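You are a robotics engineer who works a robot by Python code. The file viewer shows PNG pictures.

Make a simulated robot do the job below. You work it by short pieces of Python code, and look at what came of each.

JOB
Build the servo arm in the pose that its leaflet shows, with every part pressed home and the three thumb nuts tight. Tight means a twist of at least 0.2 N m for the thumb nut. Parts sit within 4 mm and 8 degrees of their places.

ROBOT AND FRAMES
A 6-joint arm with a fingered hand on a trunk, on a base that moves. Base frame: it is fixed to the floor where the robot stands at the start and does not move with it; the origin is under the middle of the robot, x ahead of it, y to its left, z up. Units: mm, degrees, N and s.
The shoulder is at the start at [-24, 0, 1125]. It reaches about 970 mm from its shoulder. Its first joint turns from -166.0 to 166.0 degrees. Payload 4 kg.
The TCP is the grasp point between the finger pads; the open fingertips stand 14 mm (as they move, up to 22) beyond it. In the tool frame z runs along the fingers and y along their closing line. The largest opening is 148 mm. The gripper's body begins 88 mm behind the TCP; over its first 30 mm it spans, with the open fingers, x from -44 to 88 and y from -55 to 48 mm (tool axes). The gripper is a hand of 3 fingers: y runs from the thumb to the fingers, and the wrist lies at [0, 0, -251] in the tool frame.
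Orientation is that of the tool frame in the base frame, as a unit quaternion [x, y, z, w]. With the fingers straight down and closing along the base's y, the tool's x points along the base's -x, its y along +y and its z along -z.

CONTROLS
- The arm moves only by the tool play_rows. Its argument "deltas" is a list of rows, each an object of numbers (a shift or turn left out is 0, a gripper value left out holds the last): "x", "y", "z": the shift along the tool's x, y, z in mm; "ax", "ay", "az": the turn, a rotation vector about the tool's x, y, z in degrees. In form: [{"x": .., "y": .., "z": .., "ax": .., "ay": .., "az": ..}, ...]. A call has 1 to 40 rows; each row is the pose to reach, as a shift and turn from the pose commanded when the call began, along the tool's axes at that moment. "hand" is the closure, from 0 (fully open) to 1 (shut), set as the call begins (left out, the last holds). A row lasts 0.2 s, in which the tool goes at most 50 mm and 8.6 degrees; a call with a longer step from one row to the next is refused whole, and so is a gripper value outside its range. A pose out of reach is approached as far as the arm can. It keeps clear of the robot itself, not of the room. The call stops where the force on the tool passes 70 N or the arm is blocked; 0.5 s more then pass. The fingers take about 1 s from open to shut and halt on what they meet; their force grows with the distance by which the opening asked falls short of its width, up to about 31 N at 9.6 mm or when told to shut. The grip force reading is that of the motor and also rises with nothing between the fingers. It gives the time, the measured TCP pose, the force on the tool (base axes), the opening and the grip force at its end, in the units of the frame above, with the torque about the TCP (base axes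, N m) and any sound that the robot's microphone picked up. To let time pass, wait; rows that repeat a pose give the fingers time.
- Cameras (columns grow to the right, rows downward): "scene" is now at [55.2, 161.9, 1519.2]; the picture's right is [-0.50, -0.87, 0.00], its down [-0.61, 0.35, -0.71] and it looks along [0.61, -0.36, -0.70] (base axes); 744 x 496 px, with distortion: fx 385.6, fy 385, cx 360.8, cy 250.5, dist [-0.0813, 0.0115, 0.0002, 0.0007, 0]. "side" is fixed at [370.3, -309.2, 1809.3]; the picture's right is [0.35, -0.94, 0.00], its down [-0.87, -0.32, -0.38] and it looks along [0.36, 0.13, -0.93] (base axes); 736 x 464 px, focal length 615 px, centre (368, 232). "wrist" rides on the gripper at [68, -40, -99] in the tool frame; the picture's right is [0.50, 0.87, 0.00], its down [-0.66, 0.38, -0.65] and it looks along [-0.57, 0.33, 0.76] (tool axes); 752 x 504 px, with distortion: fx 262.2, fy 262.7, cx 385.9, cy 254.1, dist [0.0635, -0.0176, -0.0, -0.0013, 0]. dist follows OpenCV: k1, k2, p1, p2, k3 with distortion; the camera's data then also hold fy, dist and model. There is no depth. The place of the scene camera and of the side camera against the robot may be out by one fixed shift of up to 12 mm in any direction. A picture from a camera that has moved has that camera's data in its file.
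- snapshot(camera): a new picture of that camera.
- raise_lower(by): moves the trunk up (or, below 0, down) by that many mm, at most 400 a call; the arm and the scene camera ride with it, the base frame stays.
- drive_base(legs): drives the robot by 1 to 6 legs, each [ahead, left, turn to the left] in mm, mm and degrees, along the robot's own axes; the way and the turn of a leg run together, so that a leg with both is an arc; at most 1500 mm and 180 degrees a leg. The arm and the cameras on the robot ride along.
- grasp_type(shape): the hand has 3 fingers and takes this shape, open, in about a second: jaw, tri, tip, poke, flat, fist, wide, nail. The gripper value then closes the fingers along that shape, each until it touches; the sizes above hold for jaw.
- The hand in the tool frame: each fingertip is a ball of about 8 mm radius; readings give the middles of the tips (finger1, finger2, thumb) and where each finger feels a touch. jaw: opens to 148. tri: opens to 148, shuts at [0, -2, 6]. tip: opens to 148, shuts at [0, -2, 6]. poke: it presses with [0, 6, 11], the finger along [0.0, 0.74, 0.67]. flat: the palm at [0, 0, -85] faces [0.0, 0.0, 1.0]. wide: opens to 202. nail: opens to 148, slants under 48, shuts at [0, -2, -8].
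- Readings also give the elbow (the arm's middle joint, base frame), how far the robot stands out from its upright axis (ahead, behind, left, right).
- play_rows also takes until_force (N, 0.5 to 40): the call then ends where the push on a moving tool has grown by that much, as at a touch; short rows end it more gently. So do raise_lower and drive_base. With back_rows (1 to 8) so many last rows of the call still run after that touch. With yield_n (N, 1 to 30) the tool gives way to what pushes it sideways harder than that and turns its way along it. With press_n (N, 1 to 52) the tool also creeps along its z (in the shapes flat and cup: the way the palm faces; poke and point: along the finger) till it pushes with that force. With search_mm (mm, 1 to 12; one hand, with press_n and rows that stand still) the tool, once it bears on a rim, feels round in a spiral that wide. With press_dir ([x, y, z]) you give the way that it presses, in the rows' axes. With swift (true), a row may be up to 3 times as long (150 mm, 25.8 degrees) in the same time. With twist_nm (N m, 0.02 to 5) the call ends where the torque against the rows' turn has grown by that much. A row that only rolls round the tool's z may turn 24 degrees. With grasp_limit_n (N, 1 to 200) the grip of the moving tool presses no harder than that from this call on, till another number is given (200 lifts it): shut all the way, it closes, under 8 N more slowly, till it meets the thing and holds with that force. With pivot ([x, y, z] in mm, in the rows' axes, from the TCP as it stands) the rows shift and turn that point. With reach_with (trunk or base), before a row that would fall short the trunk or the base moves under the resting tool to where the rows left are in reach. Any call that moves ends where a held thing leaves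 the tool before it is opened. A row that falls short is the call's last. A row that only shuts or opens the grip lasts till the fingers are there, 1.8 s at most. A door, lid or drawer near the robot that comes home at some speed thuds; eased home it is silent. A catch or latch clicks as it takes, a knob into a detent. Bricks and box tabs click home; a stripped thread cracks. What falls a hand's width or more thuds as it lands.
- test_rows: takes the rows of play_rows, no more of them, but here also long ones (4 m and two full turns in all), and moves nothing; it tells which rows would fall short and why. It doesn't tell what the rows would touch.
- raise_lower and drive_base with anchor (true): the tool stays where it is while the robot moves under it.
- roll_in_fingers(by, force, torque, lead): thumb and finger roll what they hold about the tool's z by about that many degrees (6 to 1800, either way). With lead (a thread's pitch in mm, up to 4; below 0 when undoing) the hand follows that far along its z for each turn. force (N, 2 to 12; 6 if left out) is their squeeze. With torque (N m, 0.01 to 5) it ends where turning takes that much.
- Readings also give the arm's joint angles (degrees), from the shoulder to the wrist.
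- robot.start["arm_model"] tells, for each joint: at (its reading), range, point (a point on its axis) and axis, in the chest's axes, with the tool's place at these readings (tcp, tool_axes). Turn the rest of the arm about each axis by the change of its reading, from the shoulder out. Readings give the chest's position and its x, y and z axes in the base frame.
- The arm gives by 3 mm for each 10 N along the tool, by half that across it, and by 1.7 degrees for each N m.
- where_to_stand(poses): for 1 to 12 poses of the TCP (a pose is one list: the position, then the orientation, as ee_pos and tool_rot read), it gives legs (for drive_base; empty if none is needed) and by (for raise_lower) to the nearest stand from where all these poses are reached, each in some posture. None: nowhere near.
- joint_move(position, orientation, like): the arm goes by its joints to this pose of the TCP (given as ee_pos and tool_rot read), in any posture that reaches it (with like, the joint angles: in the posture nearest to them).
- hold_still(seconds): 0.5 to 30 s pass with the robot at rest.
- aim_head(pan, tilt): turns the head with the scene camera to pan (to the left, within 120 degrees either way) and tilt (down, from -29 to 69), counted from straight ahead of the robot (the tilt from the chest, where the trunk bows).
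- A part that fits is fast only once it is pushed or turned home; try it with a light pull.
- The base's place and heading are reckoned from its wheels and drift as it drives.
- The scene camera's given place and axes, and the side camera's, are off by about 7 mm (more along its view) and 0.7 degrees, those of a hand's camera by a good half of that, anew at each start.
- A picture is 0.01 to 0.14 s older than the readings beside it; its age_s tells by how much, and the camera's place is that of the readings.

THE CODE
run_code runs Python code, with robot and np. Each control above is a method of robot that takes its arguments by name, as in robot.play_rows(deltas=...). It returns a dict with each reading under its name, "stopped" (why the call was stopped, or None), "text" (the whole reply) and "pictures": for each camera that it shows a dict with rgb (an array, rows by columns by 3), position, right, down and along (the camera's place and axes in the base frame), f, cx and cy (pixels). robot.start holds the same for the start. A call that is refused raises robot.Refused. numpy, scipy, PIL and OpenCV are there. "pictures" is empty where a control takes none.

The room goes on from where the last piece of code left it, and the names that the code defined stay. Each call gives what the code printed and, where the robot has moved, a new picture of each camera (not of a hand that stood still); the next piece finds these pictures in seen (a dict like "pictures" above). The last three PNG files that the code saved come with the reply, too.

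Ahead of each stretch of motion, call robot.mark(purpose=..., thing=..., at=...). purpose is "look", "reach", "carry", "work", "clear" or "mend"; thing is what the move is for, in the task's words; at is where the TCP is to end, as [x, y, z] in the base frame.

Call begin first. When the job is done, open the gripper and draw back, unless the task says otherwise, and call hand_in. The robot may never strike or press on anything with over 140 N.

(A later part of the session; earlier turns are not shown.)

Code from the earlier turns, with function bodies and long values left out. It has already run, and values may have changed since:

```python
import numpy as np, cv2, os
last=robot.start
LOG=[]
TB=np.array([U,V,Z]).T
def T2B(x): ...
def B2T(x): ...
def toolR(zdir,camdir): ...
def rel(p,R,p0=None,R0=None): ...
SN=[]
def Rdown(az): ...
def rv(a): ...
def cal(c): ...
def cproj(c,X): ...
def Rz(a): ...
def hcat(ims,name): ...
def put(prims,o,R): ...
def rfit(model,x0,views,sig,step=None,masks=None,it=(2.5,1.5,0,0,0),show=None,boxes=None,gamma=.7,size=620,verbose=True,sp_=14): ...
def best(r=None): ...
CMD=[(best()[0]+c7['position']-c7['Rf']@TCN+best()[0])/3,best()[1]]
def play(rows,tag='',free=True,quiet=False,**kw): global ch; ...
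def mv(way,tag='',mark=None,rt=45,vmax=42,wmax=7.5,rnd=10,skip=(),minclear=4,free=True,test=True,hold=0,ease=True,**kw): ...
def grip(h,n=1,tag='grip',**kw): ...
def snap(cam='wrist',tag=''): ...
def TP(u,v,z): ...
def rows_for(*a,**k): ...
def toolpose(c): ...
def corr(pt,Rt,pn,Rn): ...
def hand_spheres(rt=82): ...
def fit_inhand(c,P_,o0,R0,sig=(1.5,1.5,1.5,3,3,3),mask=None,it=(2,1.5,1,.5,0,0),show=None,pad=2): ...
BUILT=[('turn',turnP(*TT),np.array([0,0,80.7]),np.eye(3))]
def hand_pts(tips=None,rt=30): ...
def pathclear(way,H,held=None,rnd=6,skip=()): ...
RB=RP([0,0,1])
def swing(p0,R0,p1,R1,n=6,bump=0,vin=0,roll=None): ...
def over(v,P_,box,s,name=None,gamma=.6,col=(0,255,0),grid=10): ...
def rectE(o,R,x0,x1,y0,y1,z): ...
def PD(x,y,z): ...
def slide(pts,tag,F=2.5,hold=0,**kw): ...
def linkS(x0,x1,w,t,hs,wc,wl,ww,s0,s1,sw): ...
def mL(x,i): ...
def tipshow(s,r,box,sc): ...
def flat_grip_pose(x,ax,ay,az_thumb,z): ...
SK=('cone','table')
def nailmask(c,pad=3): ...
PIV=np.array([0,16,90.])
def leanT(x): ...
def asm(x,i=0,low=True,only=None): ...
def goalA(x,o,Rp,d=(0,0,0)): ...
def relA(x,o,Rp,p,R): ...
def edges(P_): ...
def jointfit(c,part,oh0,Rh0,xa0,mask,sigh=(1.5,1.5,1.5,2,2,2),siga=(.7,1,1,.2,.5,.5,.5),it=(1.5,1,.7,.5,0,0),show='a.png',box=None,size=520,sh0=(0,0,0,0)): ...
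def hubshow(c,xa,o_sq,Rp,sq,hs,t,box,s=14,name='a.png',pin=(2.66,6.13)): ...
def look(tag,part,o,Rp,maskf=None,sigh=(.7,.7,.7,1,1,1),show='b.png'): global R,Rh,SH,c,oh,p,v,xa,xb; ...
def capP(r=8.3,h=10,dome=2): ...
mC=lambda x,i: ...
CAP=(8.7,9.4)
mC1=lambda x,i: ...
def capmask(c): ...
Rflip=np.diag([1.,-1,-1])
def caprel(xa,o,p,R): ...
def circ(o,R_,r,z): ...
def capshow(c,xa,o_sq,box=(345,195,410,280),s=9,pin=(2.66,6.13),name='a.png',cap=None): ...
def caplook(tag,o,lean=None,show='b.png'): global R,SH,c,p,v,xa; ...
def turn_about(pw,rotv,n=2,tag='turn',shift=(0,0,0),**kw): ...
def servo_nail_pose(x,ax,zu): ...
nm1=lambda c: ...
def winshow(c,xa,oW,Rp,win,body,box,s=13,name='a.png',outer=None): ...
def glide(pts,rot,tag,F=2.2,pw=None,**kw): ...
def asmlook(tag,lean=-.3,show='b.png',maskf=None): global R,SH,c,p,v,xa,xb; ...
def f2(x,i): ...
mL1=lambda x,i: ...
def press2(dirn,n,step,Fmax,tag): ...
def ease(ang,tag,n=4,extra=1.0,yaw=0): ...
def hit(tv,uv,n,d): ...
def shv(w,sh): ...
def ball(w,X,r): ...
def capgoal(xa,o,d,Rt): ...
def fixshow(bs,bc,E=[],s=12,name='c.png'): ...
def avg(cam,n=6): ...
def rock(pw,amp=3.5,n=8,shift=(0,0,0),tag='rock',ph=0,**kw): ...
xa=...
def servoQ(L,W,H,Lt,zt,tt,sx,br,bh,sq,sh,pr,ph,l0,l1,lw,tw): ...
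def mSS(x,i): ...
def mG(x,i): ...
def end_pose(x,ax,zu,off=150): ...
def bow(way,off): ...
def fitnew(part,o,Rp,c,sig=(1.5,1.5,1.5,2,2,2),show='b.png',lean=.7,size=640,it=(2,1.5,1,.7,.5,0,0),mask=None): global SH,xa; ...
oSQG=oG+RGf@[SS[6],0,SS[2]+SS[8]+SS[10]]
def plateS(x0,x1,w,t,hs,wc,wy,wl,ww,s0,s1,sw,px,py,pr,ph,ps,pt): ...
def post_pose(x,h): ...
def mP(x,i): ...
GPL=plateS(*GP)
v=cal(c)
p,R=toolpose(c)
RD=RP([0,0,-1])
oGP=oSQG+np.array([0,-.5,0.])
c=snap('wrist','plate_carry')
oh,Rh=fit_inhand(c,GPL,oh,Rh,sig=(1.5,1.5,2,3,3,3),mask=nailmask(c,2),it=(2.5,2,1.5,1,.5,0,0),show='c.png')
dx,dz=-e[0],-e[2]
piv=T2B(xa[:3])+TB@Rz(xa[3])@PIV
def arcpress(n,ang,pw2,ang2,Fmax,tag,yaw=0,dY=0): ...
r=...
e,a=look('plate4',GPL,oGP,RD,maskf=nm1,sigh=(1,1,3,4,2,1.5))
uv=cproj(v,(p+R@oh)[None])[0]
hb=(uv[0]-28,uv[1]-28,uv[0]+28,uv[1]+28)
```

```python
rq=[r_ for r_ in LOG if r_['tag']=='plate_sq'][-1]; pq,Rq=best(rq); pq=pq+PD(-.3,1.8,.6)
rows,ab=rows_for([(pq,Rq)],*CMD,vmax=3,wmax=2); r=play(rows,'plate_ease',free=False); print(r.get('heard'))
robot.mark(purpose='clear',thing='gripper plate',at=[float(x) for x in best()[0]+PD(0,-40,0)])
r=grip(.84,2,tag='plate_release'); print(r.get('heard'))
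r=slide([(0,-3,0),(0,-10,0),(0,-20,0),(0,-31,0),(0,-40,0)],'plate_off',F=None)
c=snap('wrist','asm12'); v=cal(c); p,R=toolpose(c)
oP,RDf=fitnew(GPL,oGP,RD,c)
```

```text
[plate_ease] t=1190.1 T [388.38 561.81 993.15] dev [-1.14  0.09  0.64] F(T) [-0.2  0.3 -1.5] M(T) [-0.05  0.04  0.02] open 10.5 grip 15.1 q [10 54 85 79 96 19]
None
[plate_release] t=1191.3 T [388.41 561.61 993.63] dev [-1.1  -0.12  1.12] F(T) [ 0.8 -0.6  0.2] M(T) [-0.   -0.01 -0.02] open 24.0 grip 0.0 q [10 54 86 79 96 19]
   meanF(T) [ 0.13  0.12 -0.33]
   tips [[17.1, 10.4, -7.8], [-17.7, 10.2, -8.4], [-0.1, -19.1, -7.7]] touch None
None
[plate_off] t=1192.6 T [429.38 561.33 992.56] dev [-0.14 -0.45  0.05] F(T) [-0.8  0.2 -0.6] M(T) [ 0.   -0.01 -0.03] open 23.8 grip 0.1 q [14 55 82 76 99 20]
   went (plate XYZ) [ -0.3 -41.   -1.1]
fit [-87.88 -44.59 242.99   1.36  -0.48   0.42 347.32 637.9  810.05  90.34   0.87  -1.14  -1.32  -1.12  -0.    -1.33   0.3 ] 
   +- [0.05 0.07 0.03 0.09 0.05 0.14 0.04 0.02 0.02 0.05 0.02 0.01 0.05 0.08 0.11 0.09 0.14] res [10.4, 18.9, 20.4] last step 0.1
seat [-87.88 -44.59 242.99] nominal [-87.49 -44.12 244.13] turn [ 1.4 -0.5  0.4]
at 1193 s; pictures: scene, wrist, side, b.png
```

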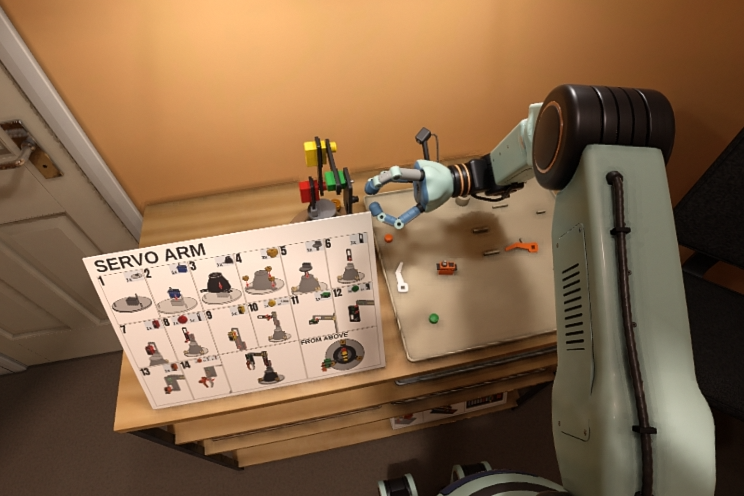

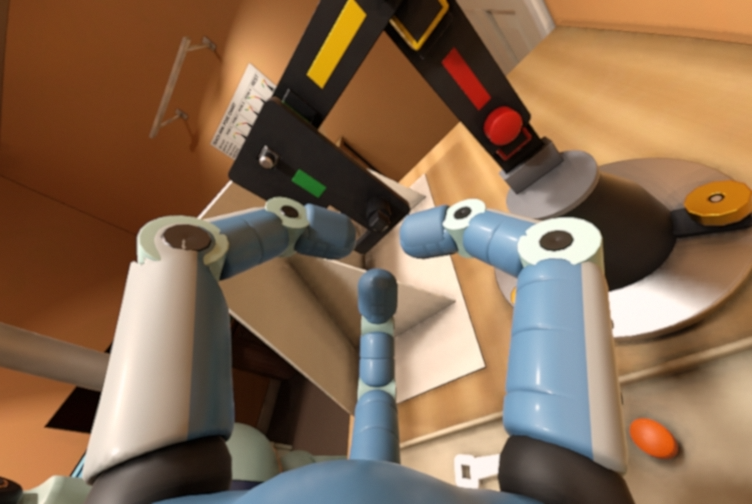

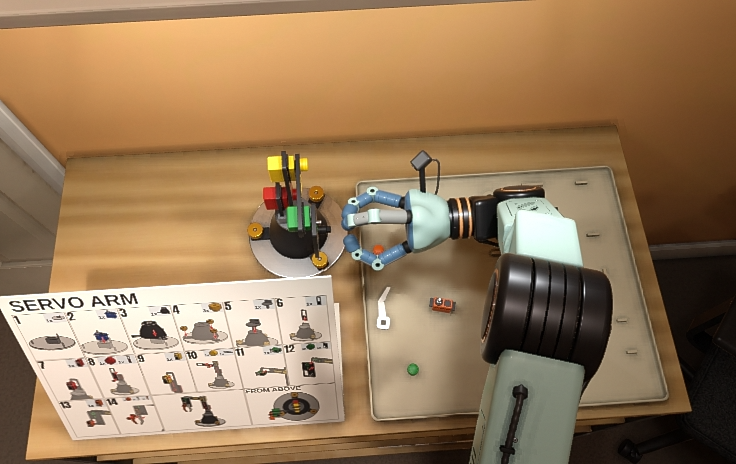

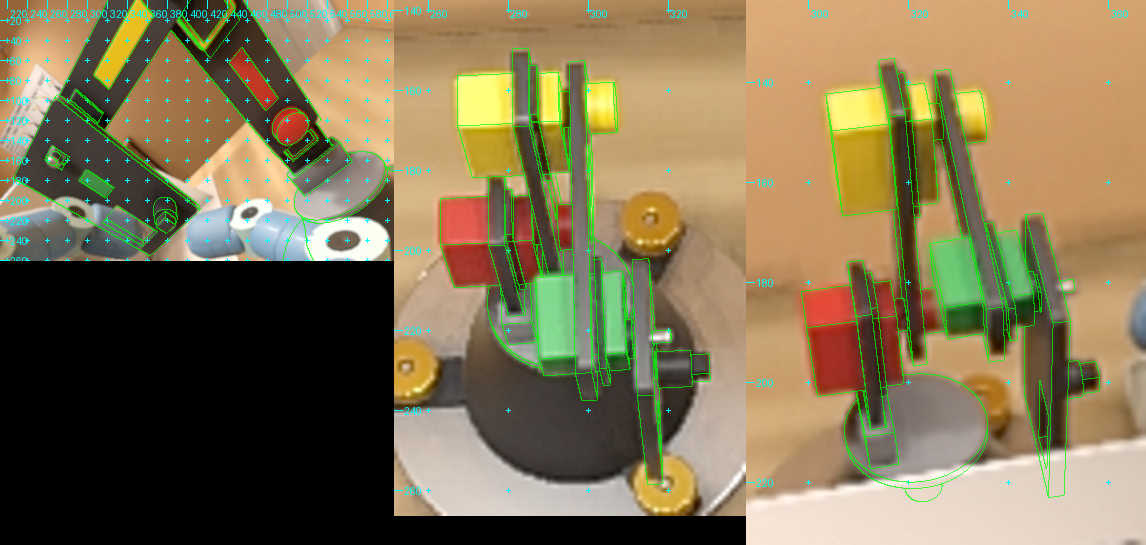

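```python
BUILT.append(('gplate',GPL,oP.copy(),RDf.copy()))
for n_,pr,oo_,RR in BUILT[:2]:
    print(n_,oo_,RR.round(1).tolist())
    for q in pr: print('   ',{k_:(np.round(v_,1).tolist() if not isinstance(v_,str) else v_) for k_,v_ in q.items() if k_!='R'})
for i in range(445,467): r_=LOG[i]; print(i,r_['tag'],round(r_['time_s'],1),B2T(best(r_)[0]).round(1),B2T(r_['wrist_force']).round(1),r_['opening'],r_.get('heard',''),r_['shape'])
for i in range(20,34): r_=LOG[i]; print(i,r_['tag'],round(r_['time_s'],1),B2T(best(r_)[0]).round(1),B2T(r_['wrist_force']).round(1),r_['opening'],r_.get('heard',''),(r_['stopped'] or '')[:40])
for i in range(61,67): r_=LOG[i]; print(i,r_['tag'],round(r_['time_s'],1),B2T(best(r_)[0]).round(1),B2T(r_['wrist_force']).round(1),r_['opening'],r_.get('heard',''),(r_['stopped'] or '')[:40])
print([(s['id'],s['tag']) for s in SN[155:182] if s['cam']=='wrist'])
```

```text
turn [ 0.   0.  80.7] [[1.0, 0.0, 0.0], [0.0, 1.0, 0.0], [0.0, 0.0, 1.0]]
    {'t': 'c', 'r': 29.9, 'r1': 29.9, 'lo': [-29.9, -29.9, -4.2], 'hi': [29.9, 29.9, 0.0], 'm': 'd', 'o': [0.0, 0.0, 0.0]}
    {'t': 'c', 'r': 8, 'r1': 8, 'lo': [-8.0, -8.0, -40.2], 'hi': [8.0, 8.0, -4.2], 'm': 's', 'o': [0.0, 0.0, 0.0]}
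    {'t': 'b', 'lo': [-18.6, 10.0, 0.0], 'hi': [-15.3, 21.9, 20.0], 'm': 'b', 'o': [0.0, 0.0, 0.0]}
    {'t': 'b', 'lo': [15.3, 10.0, 0.0], 'hi': [18.6, 21.9, 20.0], 'm': 'b', 'o': [0.0, 0.0, 0.0]}
    {'t': 'b', 'lo': [-15.3, 10.0, 0.0], 'hi': [15.3, 12.6, 20.0], 'm': 'b', 'o': [0.0, 0.0, 0.0]}
    {'t': 'b', 'lo': [-15.3, 19.4, 0.0], 'hi': [15.3, 21.9, 20.0], 'm': 'b', 'o': [0.0, 0.0, 0.0]}
brk [  0.   13.  139.2] [[0.0, -1.0, 0.0], [0.0, 0.0, -1.0], [1.0, 0.0, 0.0]]
    {'t': 'b', 'lo': [-57.8, -14.6, -5.9], 'hi': [-20.2, 14.6, 0.0], 'm': 'l', 'o': [0.0, 0.0, 0.0]}
    {'t': 'b', 'lo': [-20.2, -14.6, -5.9], 'hi': [20.2, -10.2, 0.0], 'm': 'l', 'o': [0.0, 0.0, 0.0]}
    {'t': 'b', 'lo': [-20.2, 10.2, -5.9], 'hi': [20.2, 14.6, 0.0], 'm': 'l', 'o': [0.0, 0.0, 0.0]}
    {'t': 'b', 'lo': [20.2, -14.6, -5.9], 'hi': [27.5, 14.6, 0.0], 'm': 'l', 'o': [0.0, 0.0, 0.0]}
445 to_turn 895.3 [686.9 666.5 890. ] [-0.7  1.1  0.1] 78.3  tip
446 turn_down 897.5 [686.1 667.  848. ] [-0.  -0.1  0.6] 78.3  tip
447 turn_up 898.1 [686.4 667.  849.7] [-0.7 -0.4  0.5] 78.3  tip
448 grip 899.2 [686.4 666.8 849. ] [-0.8 -0.4  0.4] 55.8  tip
449 turn_carry 903.2 [344.6 638.6 941.7] [-0.1 -0.7 -0.8] 55.9  tip
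450 turn_in 906.9 [345.3 637.7 897.5] [-1.1  0.2  0.8] 55.9  tip
451 wiggle 909.0 [345.5 637.3 899.3] [-0.3 -1.8  5.3] 45.4 snap tip
452 turn_rel 910.3 [345.8 637.9 939.1] [-0.6  0.7  0.3] 70.7  tip
453 to_brk 913.7 [781.7 671.3 858.9] [ 0.6 -0.5 -0.3] 70.7  tip
454 brk_down 915.9 [779.9 670.7 820.3] [-0.4 -0.8  0.3] 70.7  tip
455 grip 917.2 [779.8 670.8 820.4] [-0.2  0.4  0.2] 34.4  tip
456 brk_lift 918.7 [781.6 664.2 869.7] [ 0.9 -0.3 -1.1] 33.7  tip
457 grip 919.4 [781.6 664.3 869.7] [-0.4 -0.3  0. ] 31.6  tip
458 brk_carry 924.2 [338.6 644.  982.5] [-0.3  0.6  0.1] 31.9  tip
459 brk_in 926.0 [335.3 643.5 963.7] [-0.2  1.3 -1.1] 31.7  tip
460 brk_in2 929.4 [336.3 644.2 944.7] [-0.8 -0.1  1.7] 30.2  tip
461 press 929.9 [335.7 644.1 944.3] [0.1 1.2 2.4] 30.2  tip
462 press 930.4 [335.9 644.2 942.7] [-0.8  1.2  4.3] 29.5  tip
463 press 930.6 [336.  644.4 943. ] [-0.3  2.2  4.1] 29.5  tip
464 press 931.0 [335.9 644.1 942.1] [-0.6  1.4  5.4] 29.4  tip
465 press 931.6 [336.  643.9 941.3] [-0.9  1.1  5.9] 29.6  tip
466 brk_top 933.6 [337.  636.9 941.1] [ 0.8  0.2 -0.2] 83.6  tip
20 blue2 47.2 [643.8 555.  842.1] [ 0.2 -0.3 -0.2] 55.0  
21 grip 48.7 [643.8 555.4 842.8] [ 0.5 -0.2 -0.2] 25.9  
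22 blue3 49.8 [642.8 554.6 887.5] [-0.1  0.4  0.2] 25.3  
23 blue4 55.2 [359.5 634.4 884.7] [ 0.2  0.4 -1.2] 24.8  
24 blue5 55.8 [356.3 633.6 874.3] [ 1.   0.4 -1.1] 24.8  
25 blue6 57.2 [357.6 634.4 870.1] [ 0.1  0.5 -0.6] 24.7  stopped in row 4: the force on the tool 
26 blue7 59.7 [357.4 633.9 863. ] [1.3 3.  0.2] 24.4  
27 blue8 61.2 [358.3 634.3 848.7] [ 0.  -0.9 -0.2] 23.8  
28 blue9 62.0 [358.1 634.5 846.3] [ 0.3  0.3 -2.7] 23.8 snap 
29 blue9 62.9 [357.7 634.7 846.4] [ 3.  -0.7  1.8] 24.0  
30 blue9 63.6 [358.3 634.9 846.4] [ 1.2 -0.5  5.5] 24.0  
31 blue9 64.3 [358.5 634.2 845.8] [ 2.7 -2.8 14. ] 24.4  
32 rel 65.3 [358.9 633.5 846.4] [ 0.5 -0.3  0. ] 62.8 pop 
33 blue10 66.4 [359.4 633.3 894.5] [ 0.5 -0.2  0.1] 60.9  
61 rel 95.3 [357.2 631.  848. ] [-0.7  0.6  0.5] 52.2  
62 over 96.4 [387.4 635.  863.6] [-0.5 -0.2  0.8] 57.1  
63 touch 97.6 [388.1 634.7 861.6] [-0.5 -0.2  1.3] 56.0 snap stopped in row 3: the force on the tool 
64 cone2 100.7 [635.8 372.6 914.2] [ 0.2 -0.1  0.1] 113.6  
65 cone3 102.0 [636.4 371.4 836. ] [-0.6  0.1  0.2] 113.6  
66 grip 103.7 [636.7 371.6 836.5] [0.  0.1 1.2] 84.7  
[(155, 'wiggle'), (156, 'to_brk'), (157, 'grip'), (158, 'brk_lift'), (159, 'grip'), (160, 'brk_carry'), (165, 'brk_in'), (166, 'brk_in2'), (167, 'press'), (168, 'brk_top'), (171, 'press'), (172, 'press'), (173, 'grip'), (174, 'pull'), (175, 'press'), (178, 'now'), (179, 'to_red'), (180, 'red_grip'), (181, 'red_carry')]
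at 1193 s; pictures: none, as the robot has not moved
```

```python
ids=[s['id'] for s in SN if s['cam']=='wrist' and s['tag'] in('to_green','green_down')]
xc=rfit(lambda x,i:put(capP(*CAP),TP(x[0],x[1],805.5+x[2]),np.eye(3)),np.array([521.,384.,0]),[cal(SN[i]) for i in ids],[5,5,1],step=[.25]*3,it=(3,2.5,1.5,1,0,0),show='c.png',size=300)
Rg=Rdown(90); pg=TP(xc[0],xc[1],828); p0,R0=CMD[0].copy(),CMD[1].copy()
way=bow(swing(p0,R0,pg+[0,0,35],Rg,n=6,bump=0),(60,0,0))+[(pg,Rg)]
qs=pathclear(way,hand_spheres(20)); print([B2T(w[0]).round() for w in way])
r=mv(way,'to_gcap',mark=('reach','green cap'),rt=20,skip=SK,hold=1,minclear=15)
c=snap('wrist','to_gcap'); v=cal(c)
xc=rfit(lambda x,i:put(capP(*CAP),TP(x[0],x[1],805.5+x[2]),np.eye(3)),xc,[v],[3,3,.3],step=[.25]*3,masks=[nailmask(c,2)],it=(3,2.5,1.5,1,0,0),show='a.png')
```

```text
fit [521.38 384.43   0.11] 
   +- [0.03 0.06 0.19] res [3.9, 5.8] last step 0.06
tilt 88 roll 12
hand [12, 20, 32, 43, 54, 67, 78, 90, 101, 98, 95, 94, 93, 91, 91, 95, 98]
floor [947, 943, 940, 934, 928, 922, 914, 905, 897, 890, 882, 874, 866, 859, 847, 823, 814]
rows 17 ikerr 0.0 maxdq 16.8 qend [ -1.  29.   0. 129.  -0.  15.  88.] {'leaflet': (52, 21, 14), 'table': (13, 17, 16), 'wall': (197, 31, 0)}
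[array([443., 533., 971.]), array([465., 503., 949.]), array([486., 474., 928.]), array([503., 444., 906.]), array([514., 414., 885.]), array([521., 384., 863.]), array([521., 384., 828.])]
[to_gcap] t=1195.9 T [521.51 384.13 828.06] dev [ 0.12 -0.29  0.06] F(T) [ 0.2  0.6 -0.1] M(T) [ 0.02 -0.02 -0.01] open 23.8 grip 0.0 q [  0  29 129   1  15  86]
fit [521.29 383.85   0.18] 
   +- [0.14 0.17 0.25] res [6.0] last step 0.1
at 1196 s; pictures: scene, wrist, side, c.png, a.png
```

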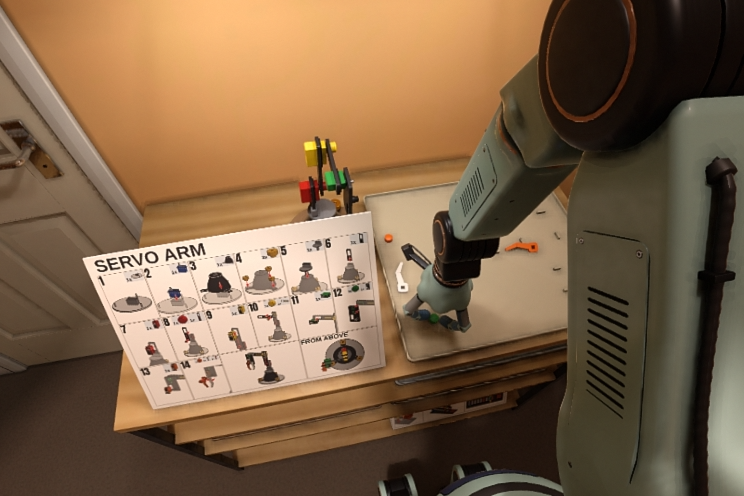

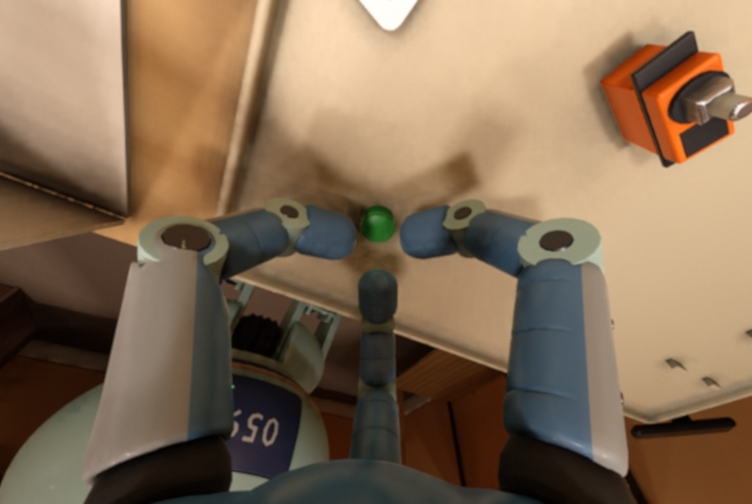

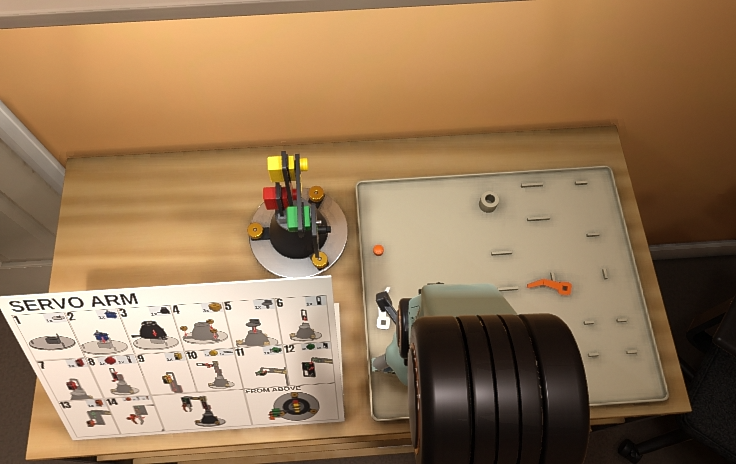

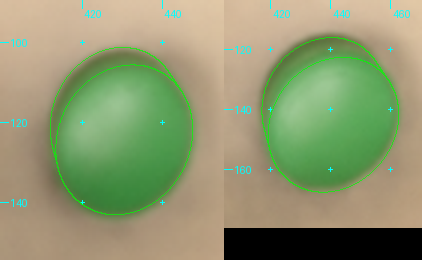

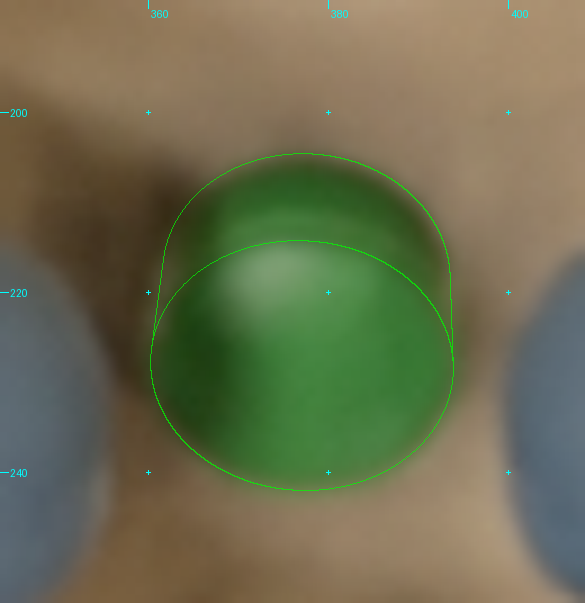

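```python
pn,Rn=toolpose(c); pc,Rc=corr(TP(xc[0],xc[1],805.0),Rg,pn,Rn)
r=play([rel(pc+[0,0,h],Rc,*CMD) for h in (17,10,4,1,0)],'gcap_down',free=False); print(r['fingertips'],r.get('touch'))
r=grip(.96,2,grasp_limit_n=5)
c=snap('wrist','gcap_grip')
oh,Rh=fit_inhand(c,capP(*CAP),np.array([-.3,-.3,-.4]),Rflip,sig=(1,1,.5,1,1,.01),mask=capmask(c),show='a.png'); print(oh)
oGC=oP.copy(); Rt=toolR(PD(0,1,0),PD(1,0,0))
pg,Rg2=capgoal(xa,oGC,(0,-17,0),Rt); p0,R0=CMD[0].copy(),CMD[1].copy()
way=[(p0+[0,0,30],R0)]+bow(swing(p0+[0,0,48],R0,pg+PD(0,-35,0),Rg2,n=6,bump=15),(45,0,0))+[(pg,Rg2)]
qs=pathclear(way,hand_pts(last['fingertips']),put(capP(*CAP),oh,Rh))
```

```text
[gcap_down] t=1197.1 T [521.24 383.66 805.23] dev [ 0.43 -0.08  0.55] F(T) [ 0.1 -0.3  0. ] M(T) [ 0.   -0.01  0.  ] open 23.8 grip 0.1 q [ -1  33 128  -1  12  89]
[[17.1, 10.4, -7.8], [-16.1, 10.0, -8.1], [-0.8, -19.7, -8.0]] None
[grip] t=1198.2 T [521.24 384.12 805.61] dev [0.42 0.37 0.93] F(T) [ 1.2  0.3 -0.3] M(T) [ 0.01 -0.    0.02] open 15.0 grip 5.5 q [ -1  33 128  -1  12  89]
   meanF(T) [ 0.41 -0.3   0.03]
   tips [[12.8, 7.6, -8.9], [-13.2, 6.6, -7.7], [0.1, -14.6, -8.8]] touch [[8.1, 4.8, -8.9], [-7.4, 4.9, -7.8], [0.2, -9.3, -9.0]]
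fit [-0.45 -0.14 -0.35  0.19  0.11 -0.  ] 
   +- [0.36 0.28 0.42 0.88 0.8  0.01] res [6.9] last step 0.14
[-0.45 -0.14 -0.35]
tilt 91 roll 31
hand [101, 93, 91, 94, 96, 99, 105, 100, 92, 83, 76, 69, 63, 58, 54, 51, 48, 44, 23, 14]
floor [818, 841, 862, 881, 898, 911, 923, 935, 945, 954, 962, 970, 977, 983, 986, 990, 993, 989, 984, 984]
part [215, 211, 200, 182, 165, 151, 136, 122, 109, 98, 88, 78, 69, 62, 57, 54, 50, 44, 23, 13]
part low [819, 842, 863, 882, 898, 912, 925, 937, 949, 960, 971, 982, 992, 1002, 1011, 1020, 1029, 1038, 1041, 1041]
rows 20 ikerr 0.0 maxdq 12.2 qend [ 13.  48.   0.  90.  79. 101.  64.] {'leaflet': (30, 15, 19), 'table': (4, 26, 0), 'wall': (184, 31, 19)}
at 1198 s; pictures: scene, wrist, side, a.png
```

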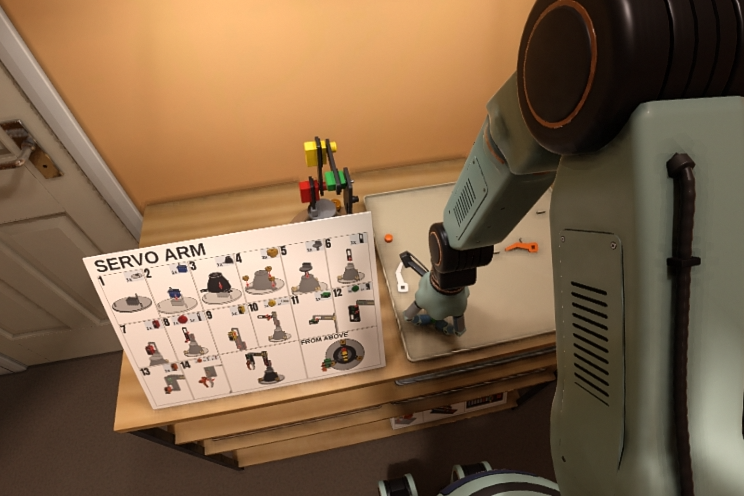

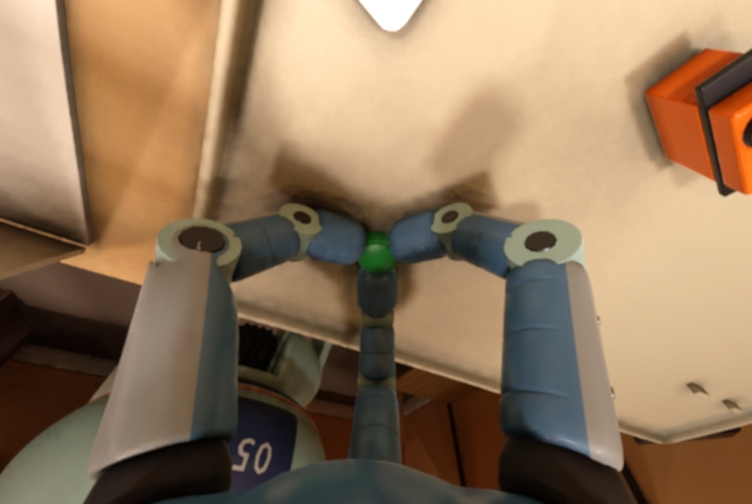

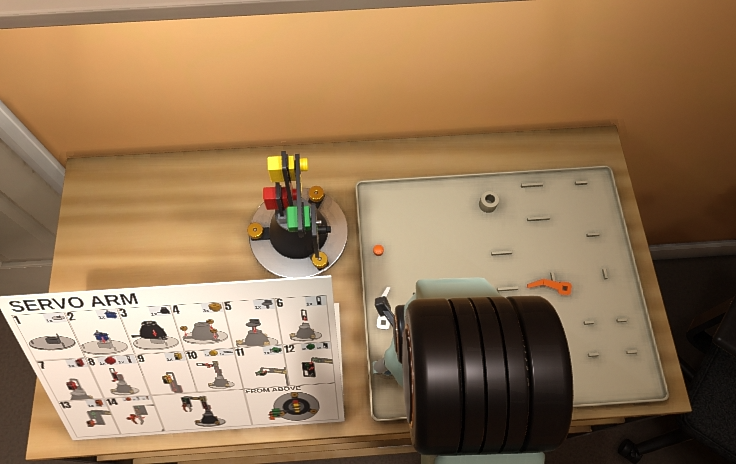

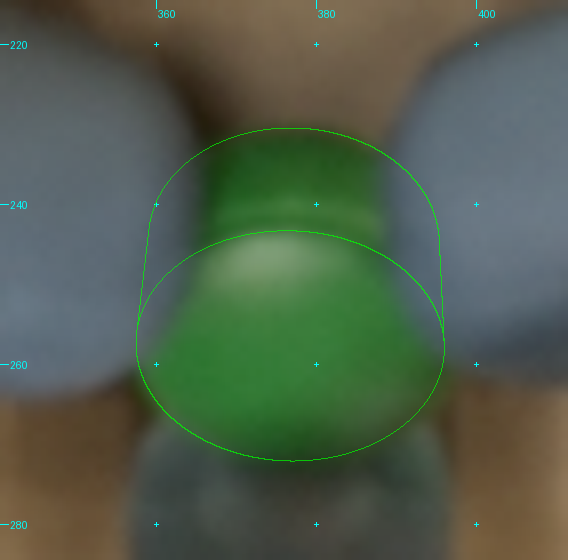

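```python
r=mv(way,'gcap_carry',mark=('carry','green cap'),rt=15,skip=SK,rnd=6,hold=1); print(r['fingertips'],r.get('touch'))
c=snap('wrist','gcap_carry')
oh,Rh=fit_inhand(c,capP(*CAP),oh,Rh,sig=(.7,.7,.5,2,2,.01),mask=capmask(c),show='c.png'); print(oh,Rh[:,2])
e=caplook('gcap1',oGC); print(xa)
def capshow2(c,xa,o,box,s=8,name='a.png',pr=2.9,pl=6.6):
    v=cal(c); p,R=toolpose(c); oo,R_=leanT(xa); os_,Rs_=oo+R_@o,R_@RB
    E=[circ(os_,Rs_,pr,z) for z in (0,pl)]+[rectE(os_,Rs_,-4.3,4.3,-4.3,4.3,0)]+[circ(p+R@oh,R@Rh,CAP[0],z) for z in (0,CAP[1])]
    hcat([over(v,E,box,s,gamma=.5),over(v,[],box,s,gamma=.5)],name)
capshow2(c,xa,oGC,(340,190,415,280))
```

```text
[gcap_carry] t=1201.6 T [ 408.2  545.  1049.9] dev [-1.15 -0.9   0.19] F(T) [-0.2 -0.6 -0.1] M(T) [ 0.02  0.01 -0.02] open 15.0 grip 4.8 q [ 13  48  90  78 100  64]
[[12.8, 7.6, -8.9], [-13.2, 6.6, -7.7], [0.1, -14.6, -8.8]] [[7.6, 5.3, -9.4], [-7.0, 5.2, -8.0], [0.0, -9.3, -9.2]]
fit [-0.56  0.59 -0.22  0.2   0.36  0.  ] 
   +- [0.38 0.29 0.38 1.64 1.5  0.01] res [13.0] last step 0.5
[-0.56  0.59 -0.22] [-0.01  0.01 -1.  ]
fit [ -0.56   0.59  -0.22   0.     0.     0.   347.75 637.64 809.75  90.43   0.74  -1.26  -1.48  -1.27  -0.56  -1.21  -0.44] 
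   +- [0.   0.   0.   0.   0.   0.   0.03 0.02 0.02 0.06 0.02 0.01 0.06 0.08 0.11 0.1  0.15] res [11.9, 19.1, 20.6] last step 0.04
cap minus seat [ -0.52 -15.68   0.05] axis [-0.1  0.2]
[347.75 637.64 809.75  90.43   0.74  -1.26  -1.48]
at 1202 s; pictures: scene, wrist, side, c.png, b.png, a.png
```

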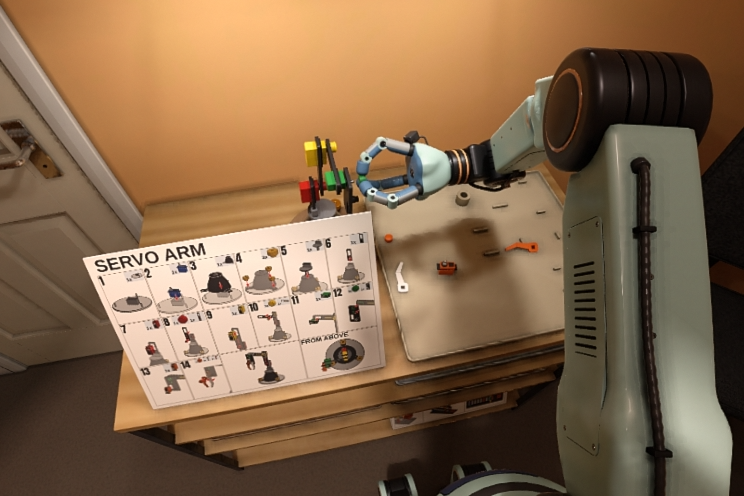

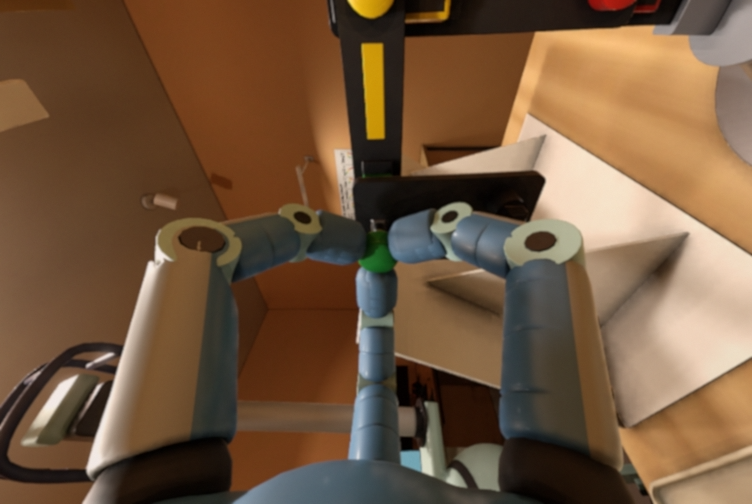

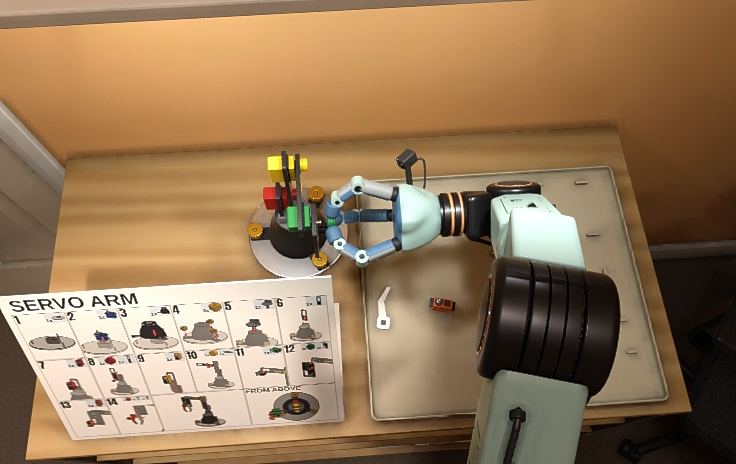

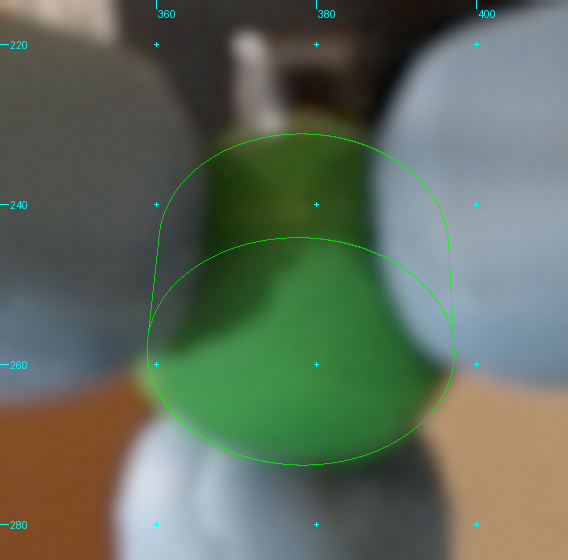

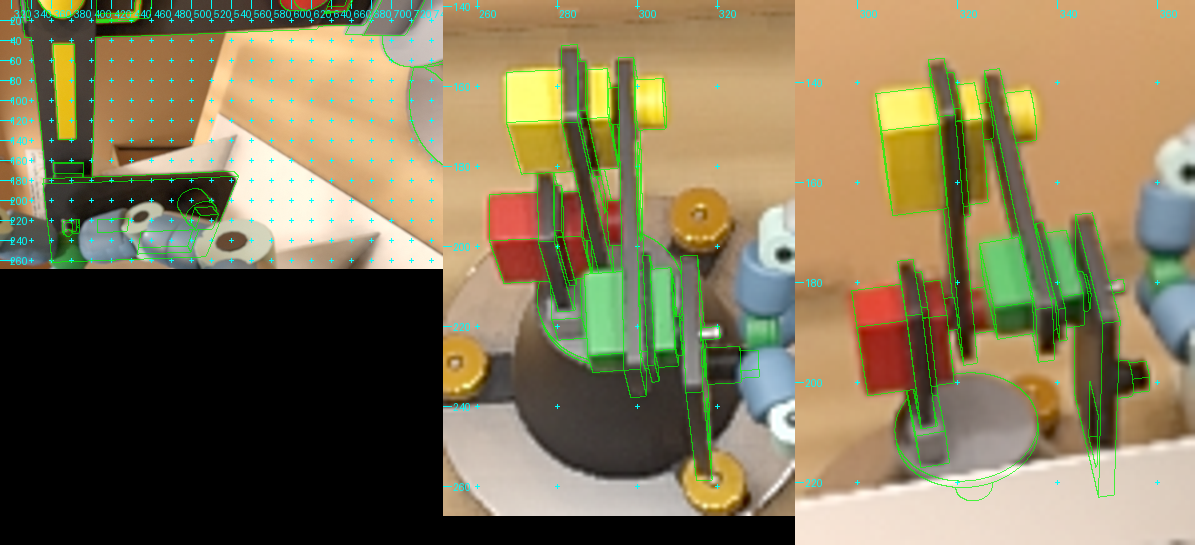

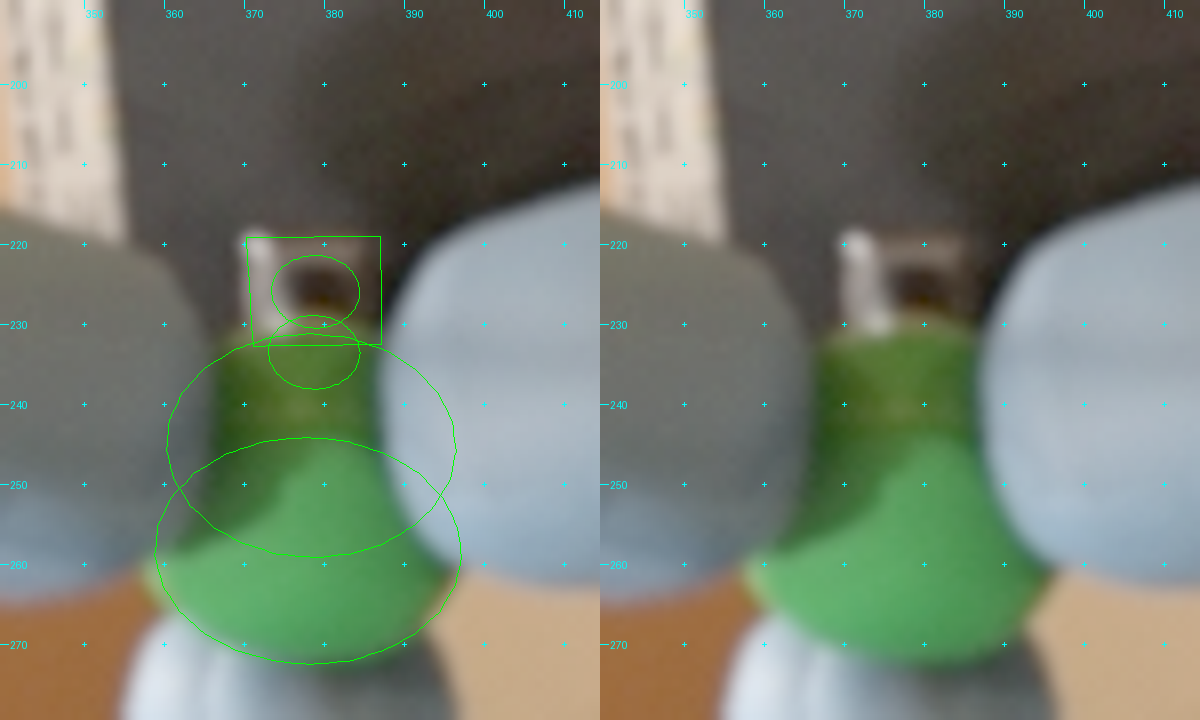

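```python
oh=np.array([-.45,-.1,-.3]); Rh=Rflip.copy()
robot.mark(purpose='work',thing='green cap',at=[float(x) for x in best()[0]+PD(0,20,0)])
r=slide([(.3,3,-.5),(.4,6,-.7),(.4,8,-.7),(.4,10,-.7),(.4,12,-.7),(.4,14,-.7),(.4,15.5,-.7)],'gcap_on',F=2.5,hold=1); print(r['fingertips'],r.get('touch'))
e=caplook('gcap2',oGC); print(xa)
capshow2(c,xa,oGC,(340,190,415,280))
```

```text
[gcap_on] t=1203.5 T [ 393.74  546.27 1049.07] dev [0.25 0.26 0.  ] F(T) [-0.6 -0.5  0.4] M(T) [ 0.    0.01 -0.03] open 14.2 grip 4.9 q [11 47 91 80 99 63]
   went (plate XYZ) [ 1.3 14.5 -0.8]
[[12.8, 7.6, -8.9], [-13.1, 7.1, -8.2], [0.1, -15.2, -7.8]] [[7.0, 4.4, -9.2], [-7.4, 5.3, -8.2], [0.4, -9.4, -8.0]]
fit [ -0.45  -0.1   -0.3    0.     0.     0.   348.3  637.92 809.82  89.87  -0.93  -1.35  -2.24  -2.11  -0.01  -2.2    0.23] 
   +- [0.   0.   0.   0.   0.   0.   0.03 0.02 0.02 0.06 0.02 0.01 0.05 0.09 0.13 0.1  0.15] res [11.2, 20.4, 21.6] last step 0.12
cap minus seat [ 2.46 -7.14 -2.26] axis [ 1.7 -1.3]
[348.3  637.92 809.82  89.87  -0.93  -1.35  -2.24]
at 1204 s; pictures: scene, wrist, side, b.png, a.png
```

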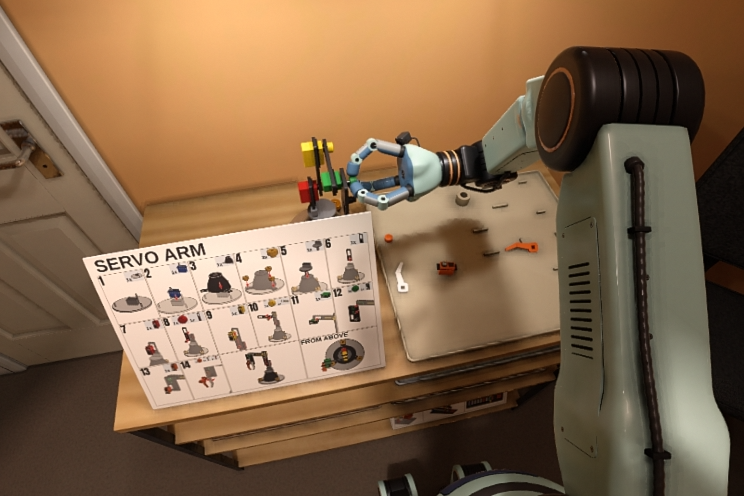

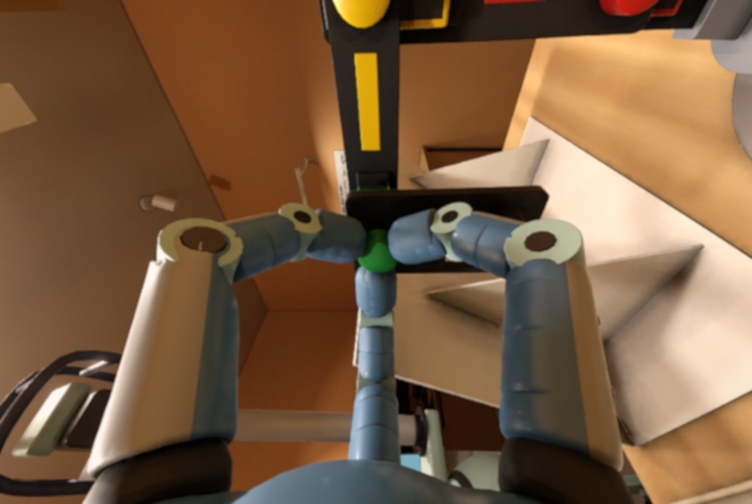

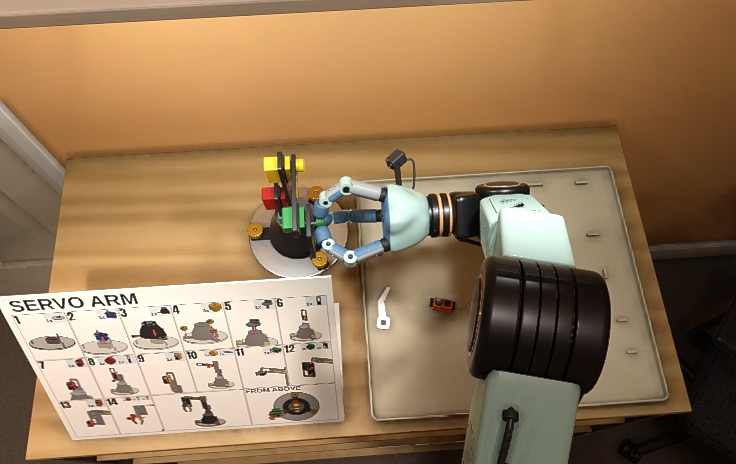

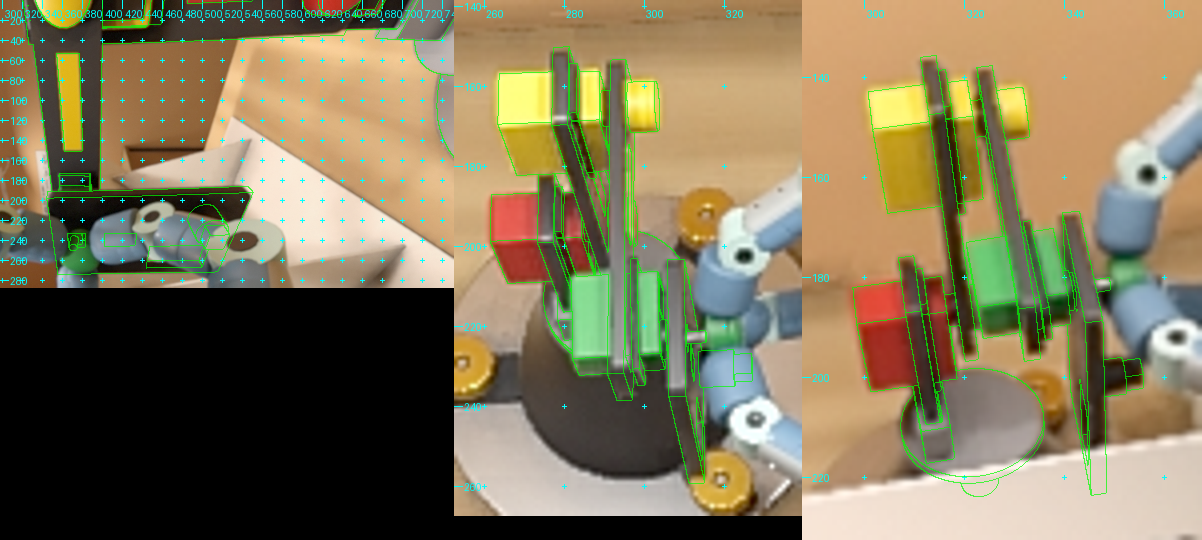

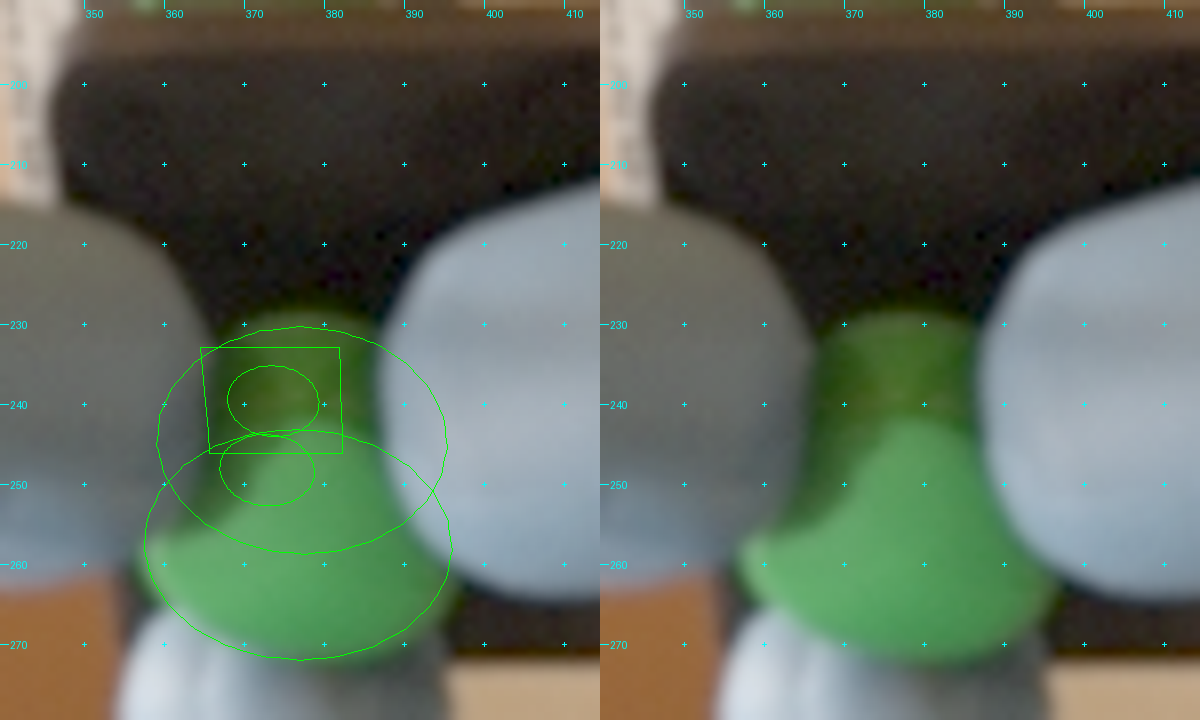

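```python
r=glide([(-.9,0,.9),(-1.7,.2,1.7),(-2.3,.5,2.3),(-2.6,1.2,2.7),(-2.9,2.5,3.2),(-3.2,4,3.7)],(-1.5,0,-1.8),'gcap_on2',F=2.5,pw=p+R@oh)
e=caplook('gcap3',oGC); print(xa)
capshow2(c,xa,oGC,(340,190,415,280))
```

```text
[gcap_on2] t=1205.2 T [ 389.5   544.01 1053.36] dev [-0.01  1.19  0.59] F(T) [ 0.   0.  -1.3] M(T) [0. 0. 0.] open 15.1 grip 5.2 q [11 45 94 80 97 62]
   went (plate XYZ) [-2.3  4.2  4.3] [[13.4, 7.1, -9.6], [-13.1, 7.1, -8.2], [0.3, -15.5, -9.6]] [[8.3, 5.4, -9.2], [-7.6, 4.9, -8.8], [-0.1, -9.4, -8.5]]
fit [ -0.45  -0.1   -0.3    0.     0.     0.   348.06 638.31 810.33  89.6   -1.39  -1.54  -2.03  -1.66   0.71  -1.54   0.97] 
   +- [0.   0.   0.   0.   0.   0.   0.03 0.02 0.02 0.05 0.02 0.01 0.05 0.09 0.13 0.1  0.16] res [11.4, 20.9, 21.7] last step 0.07
cap minus seat [-0.23 -4.46  1.27] axis [ 0.1 -0.5]
[348.06 638.31 810.33  89.6   -1.39  -1.54  -2.03]
at 1205 s; pictures: scene, wrist, side, b.png, a.png
```

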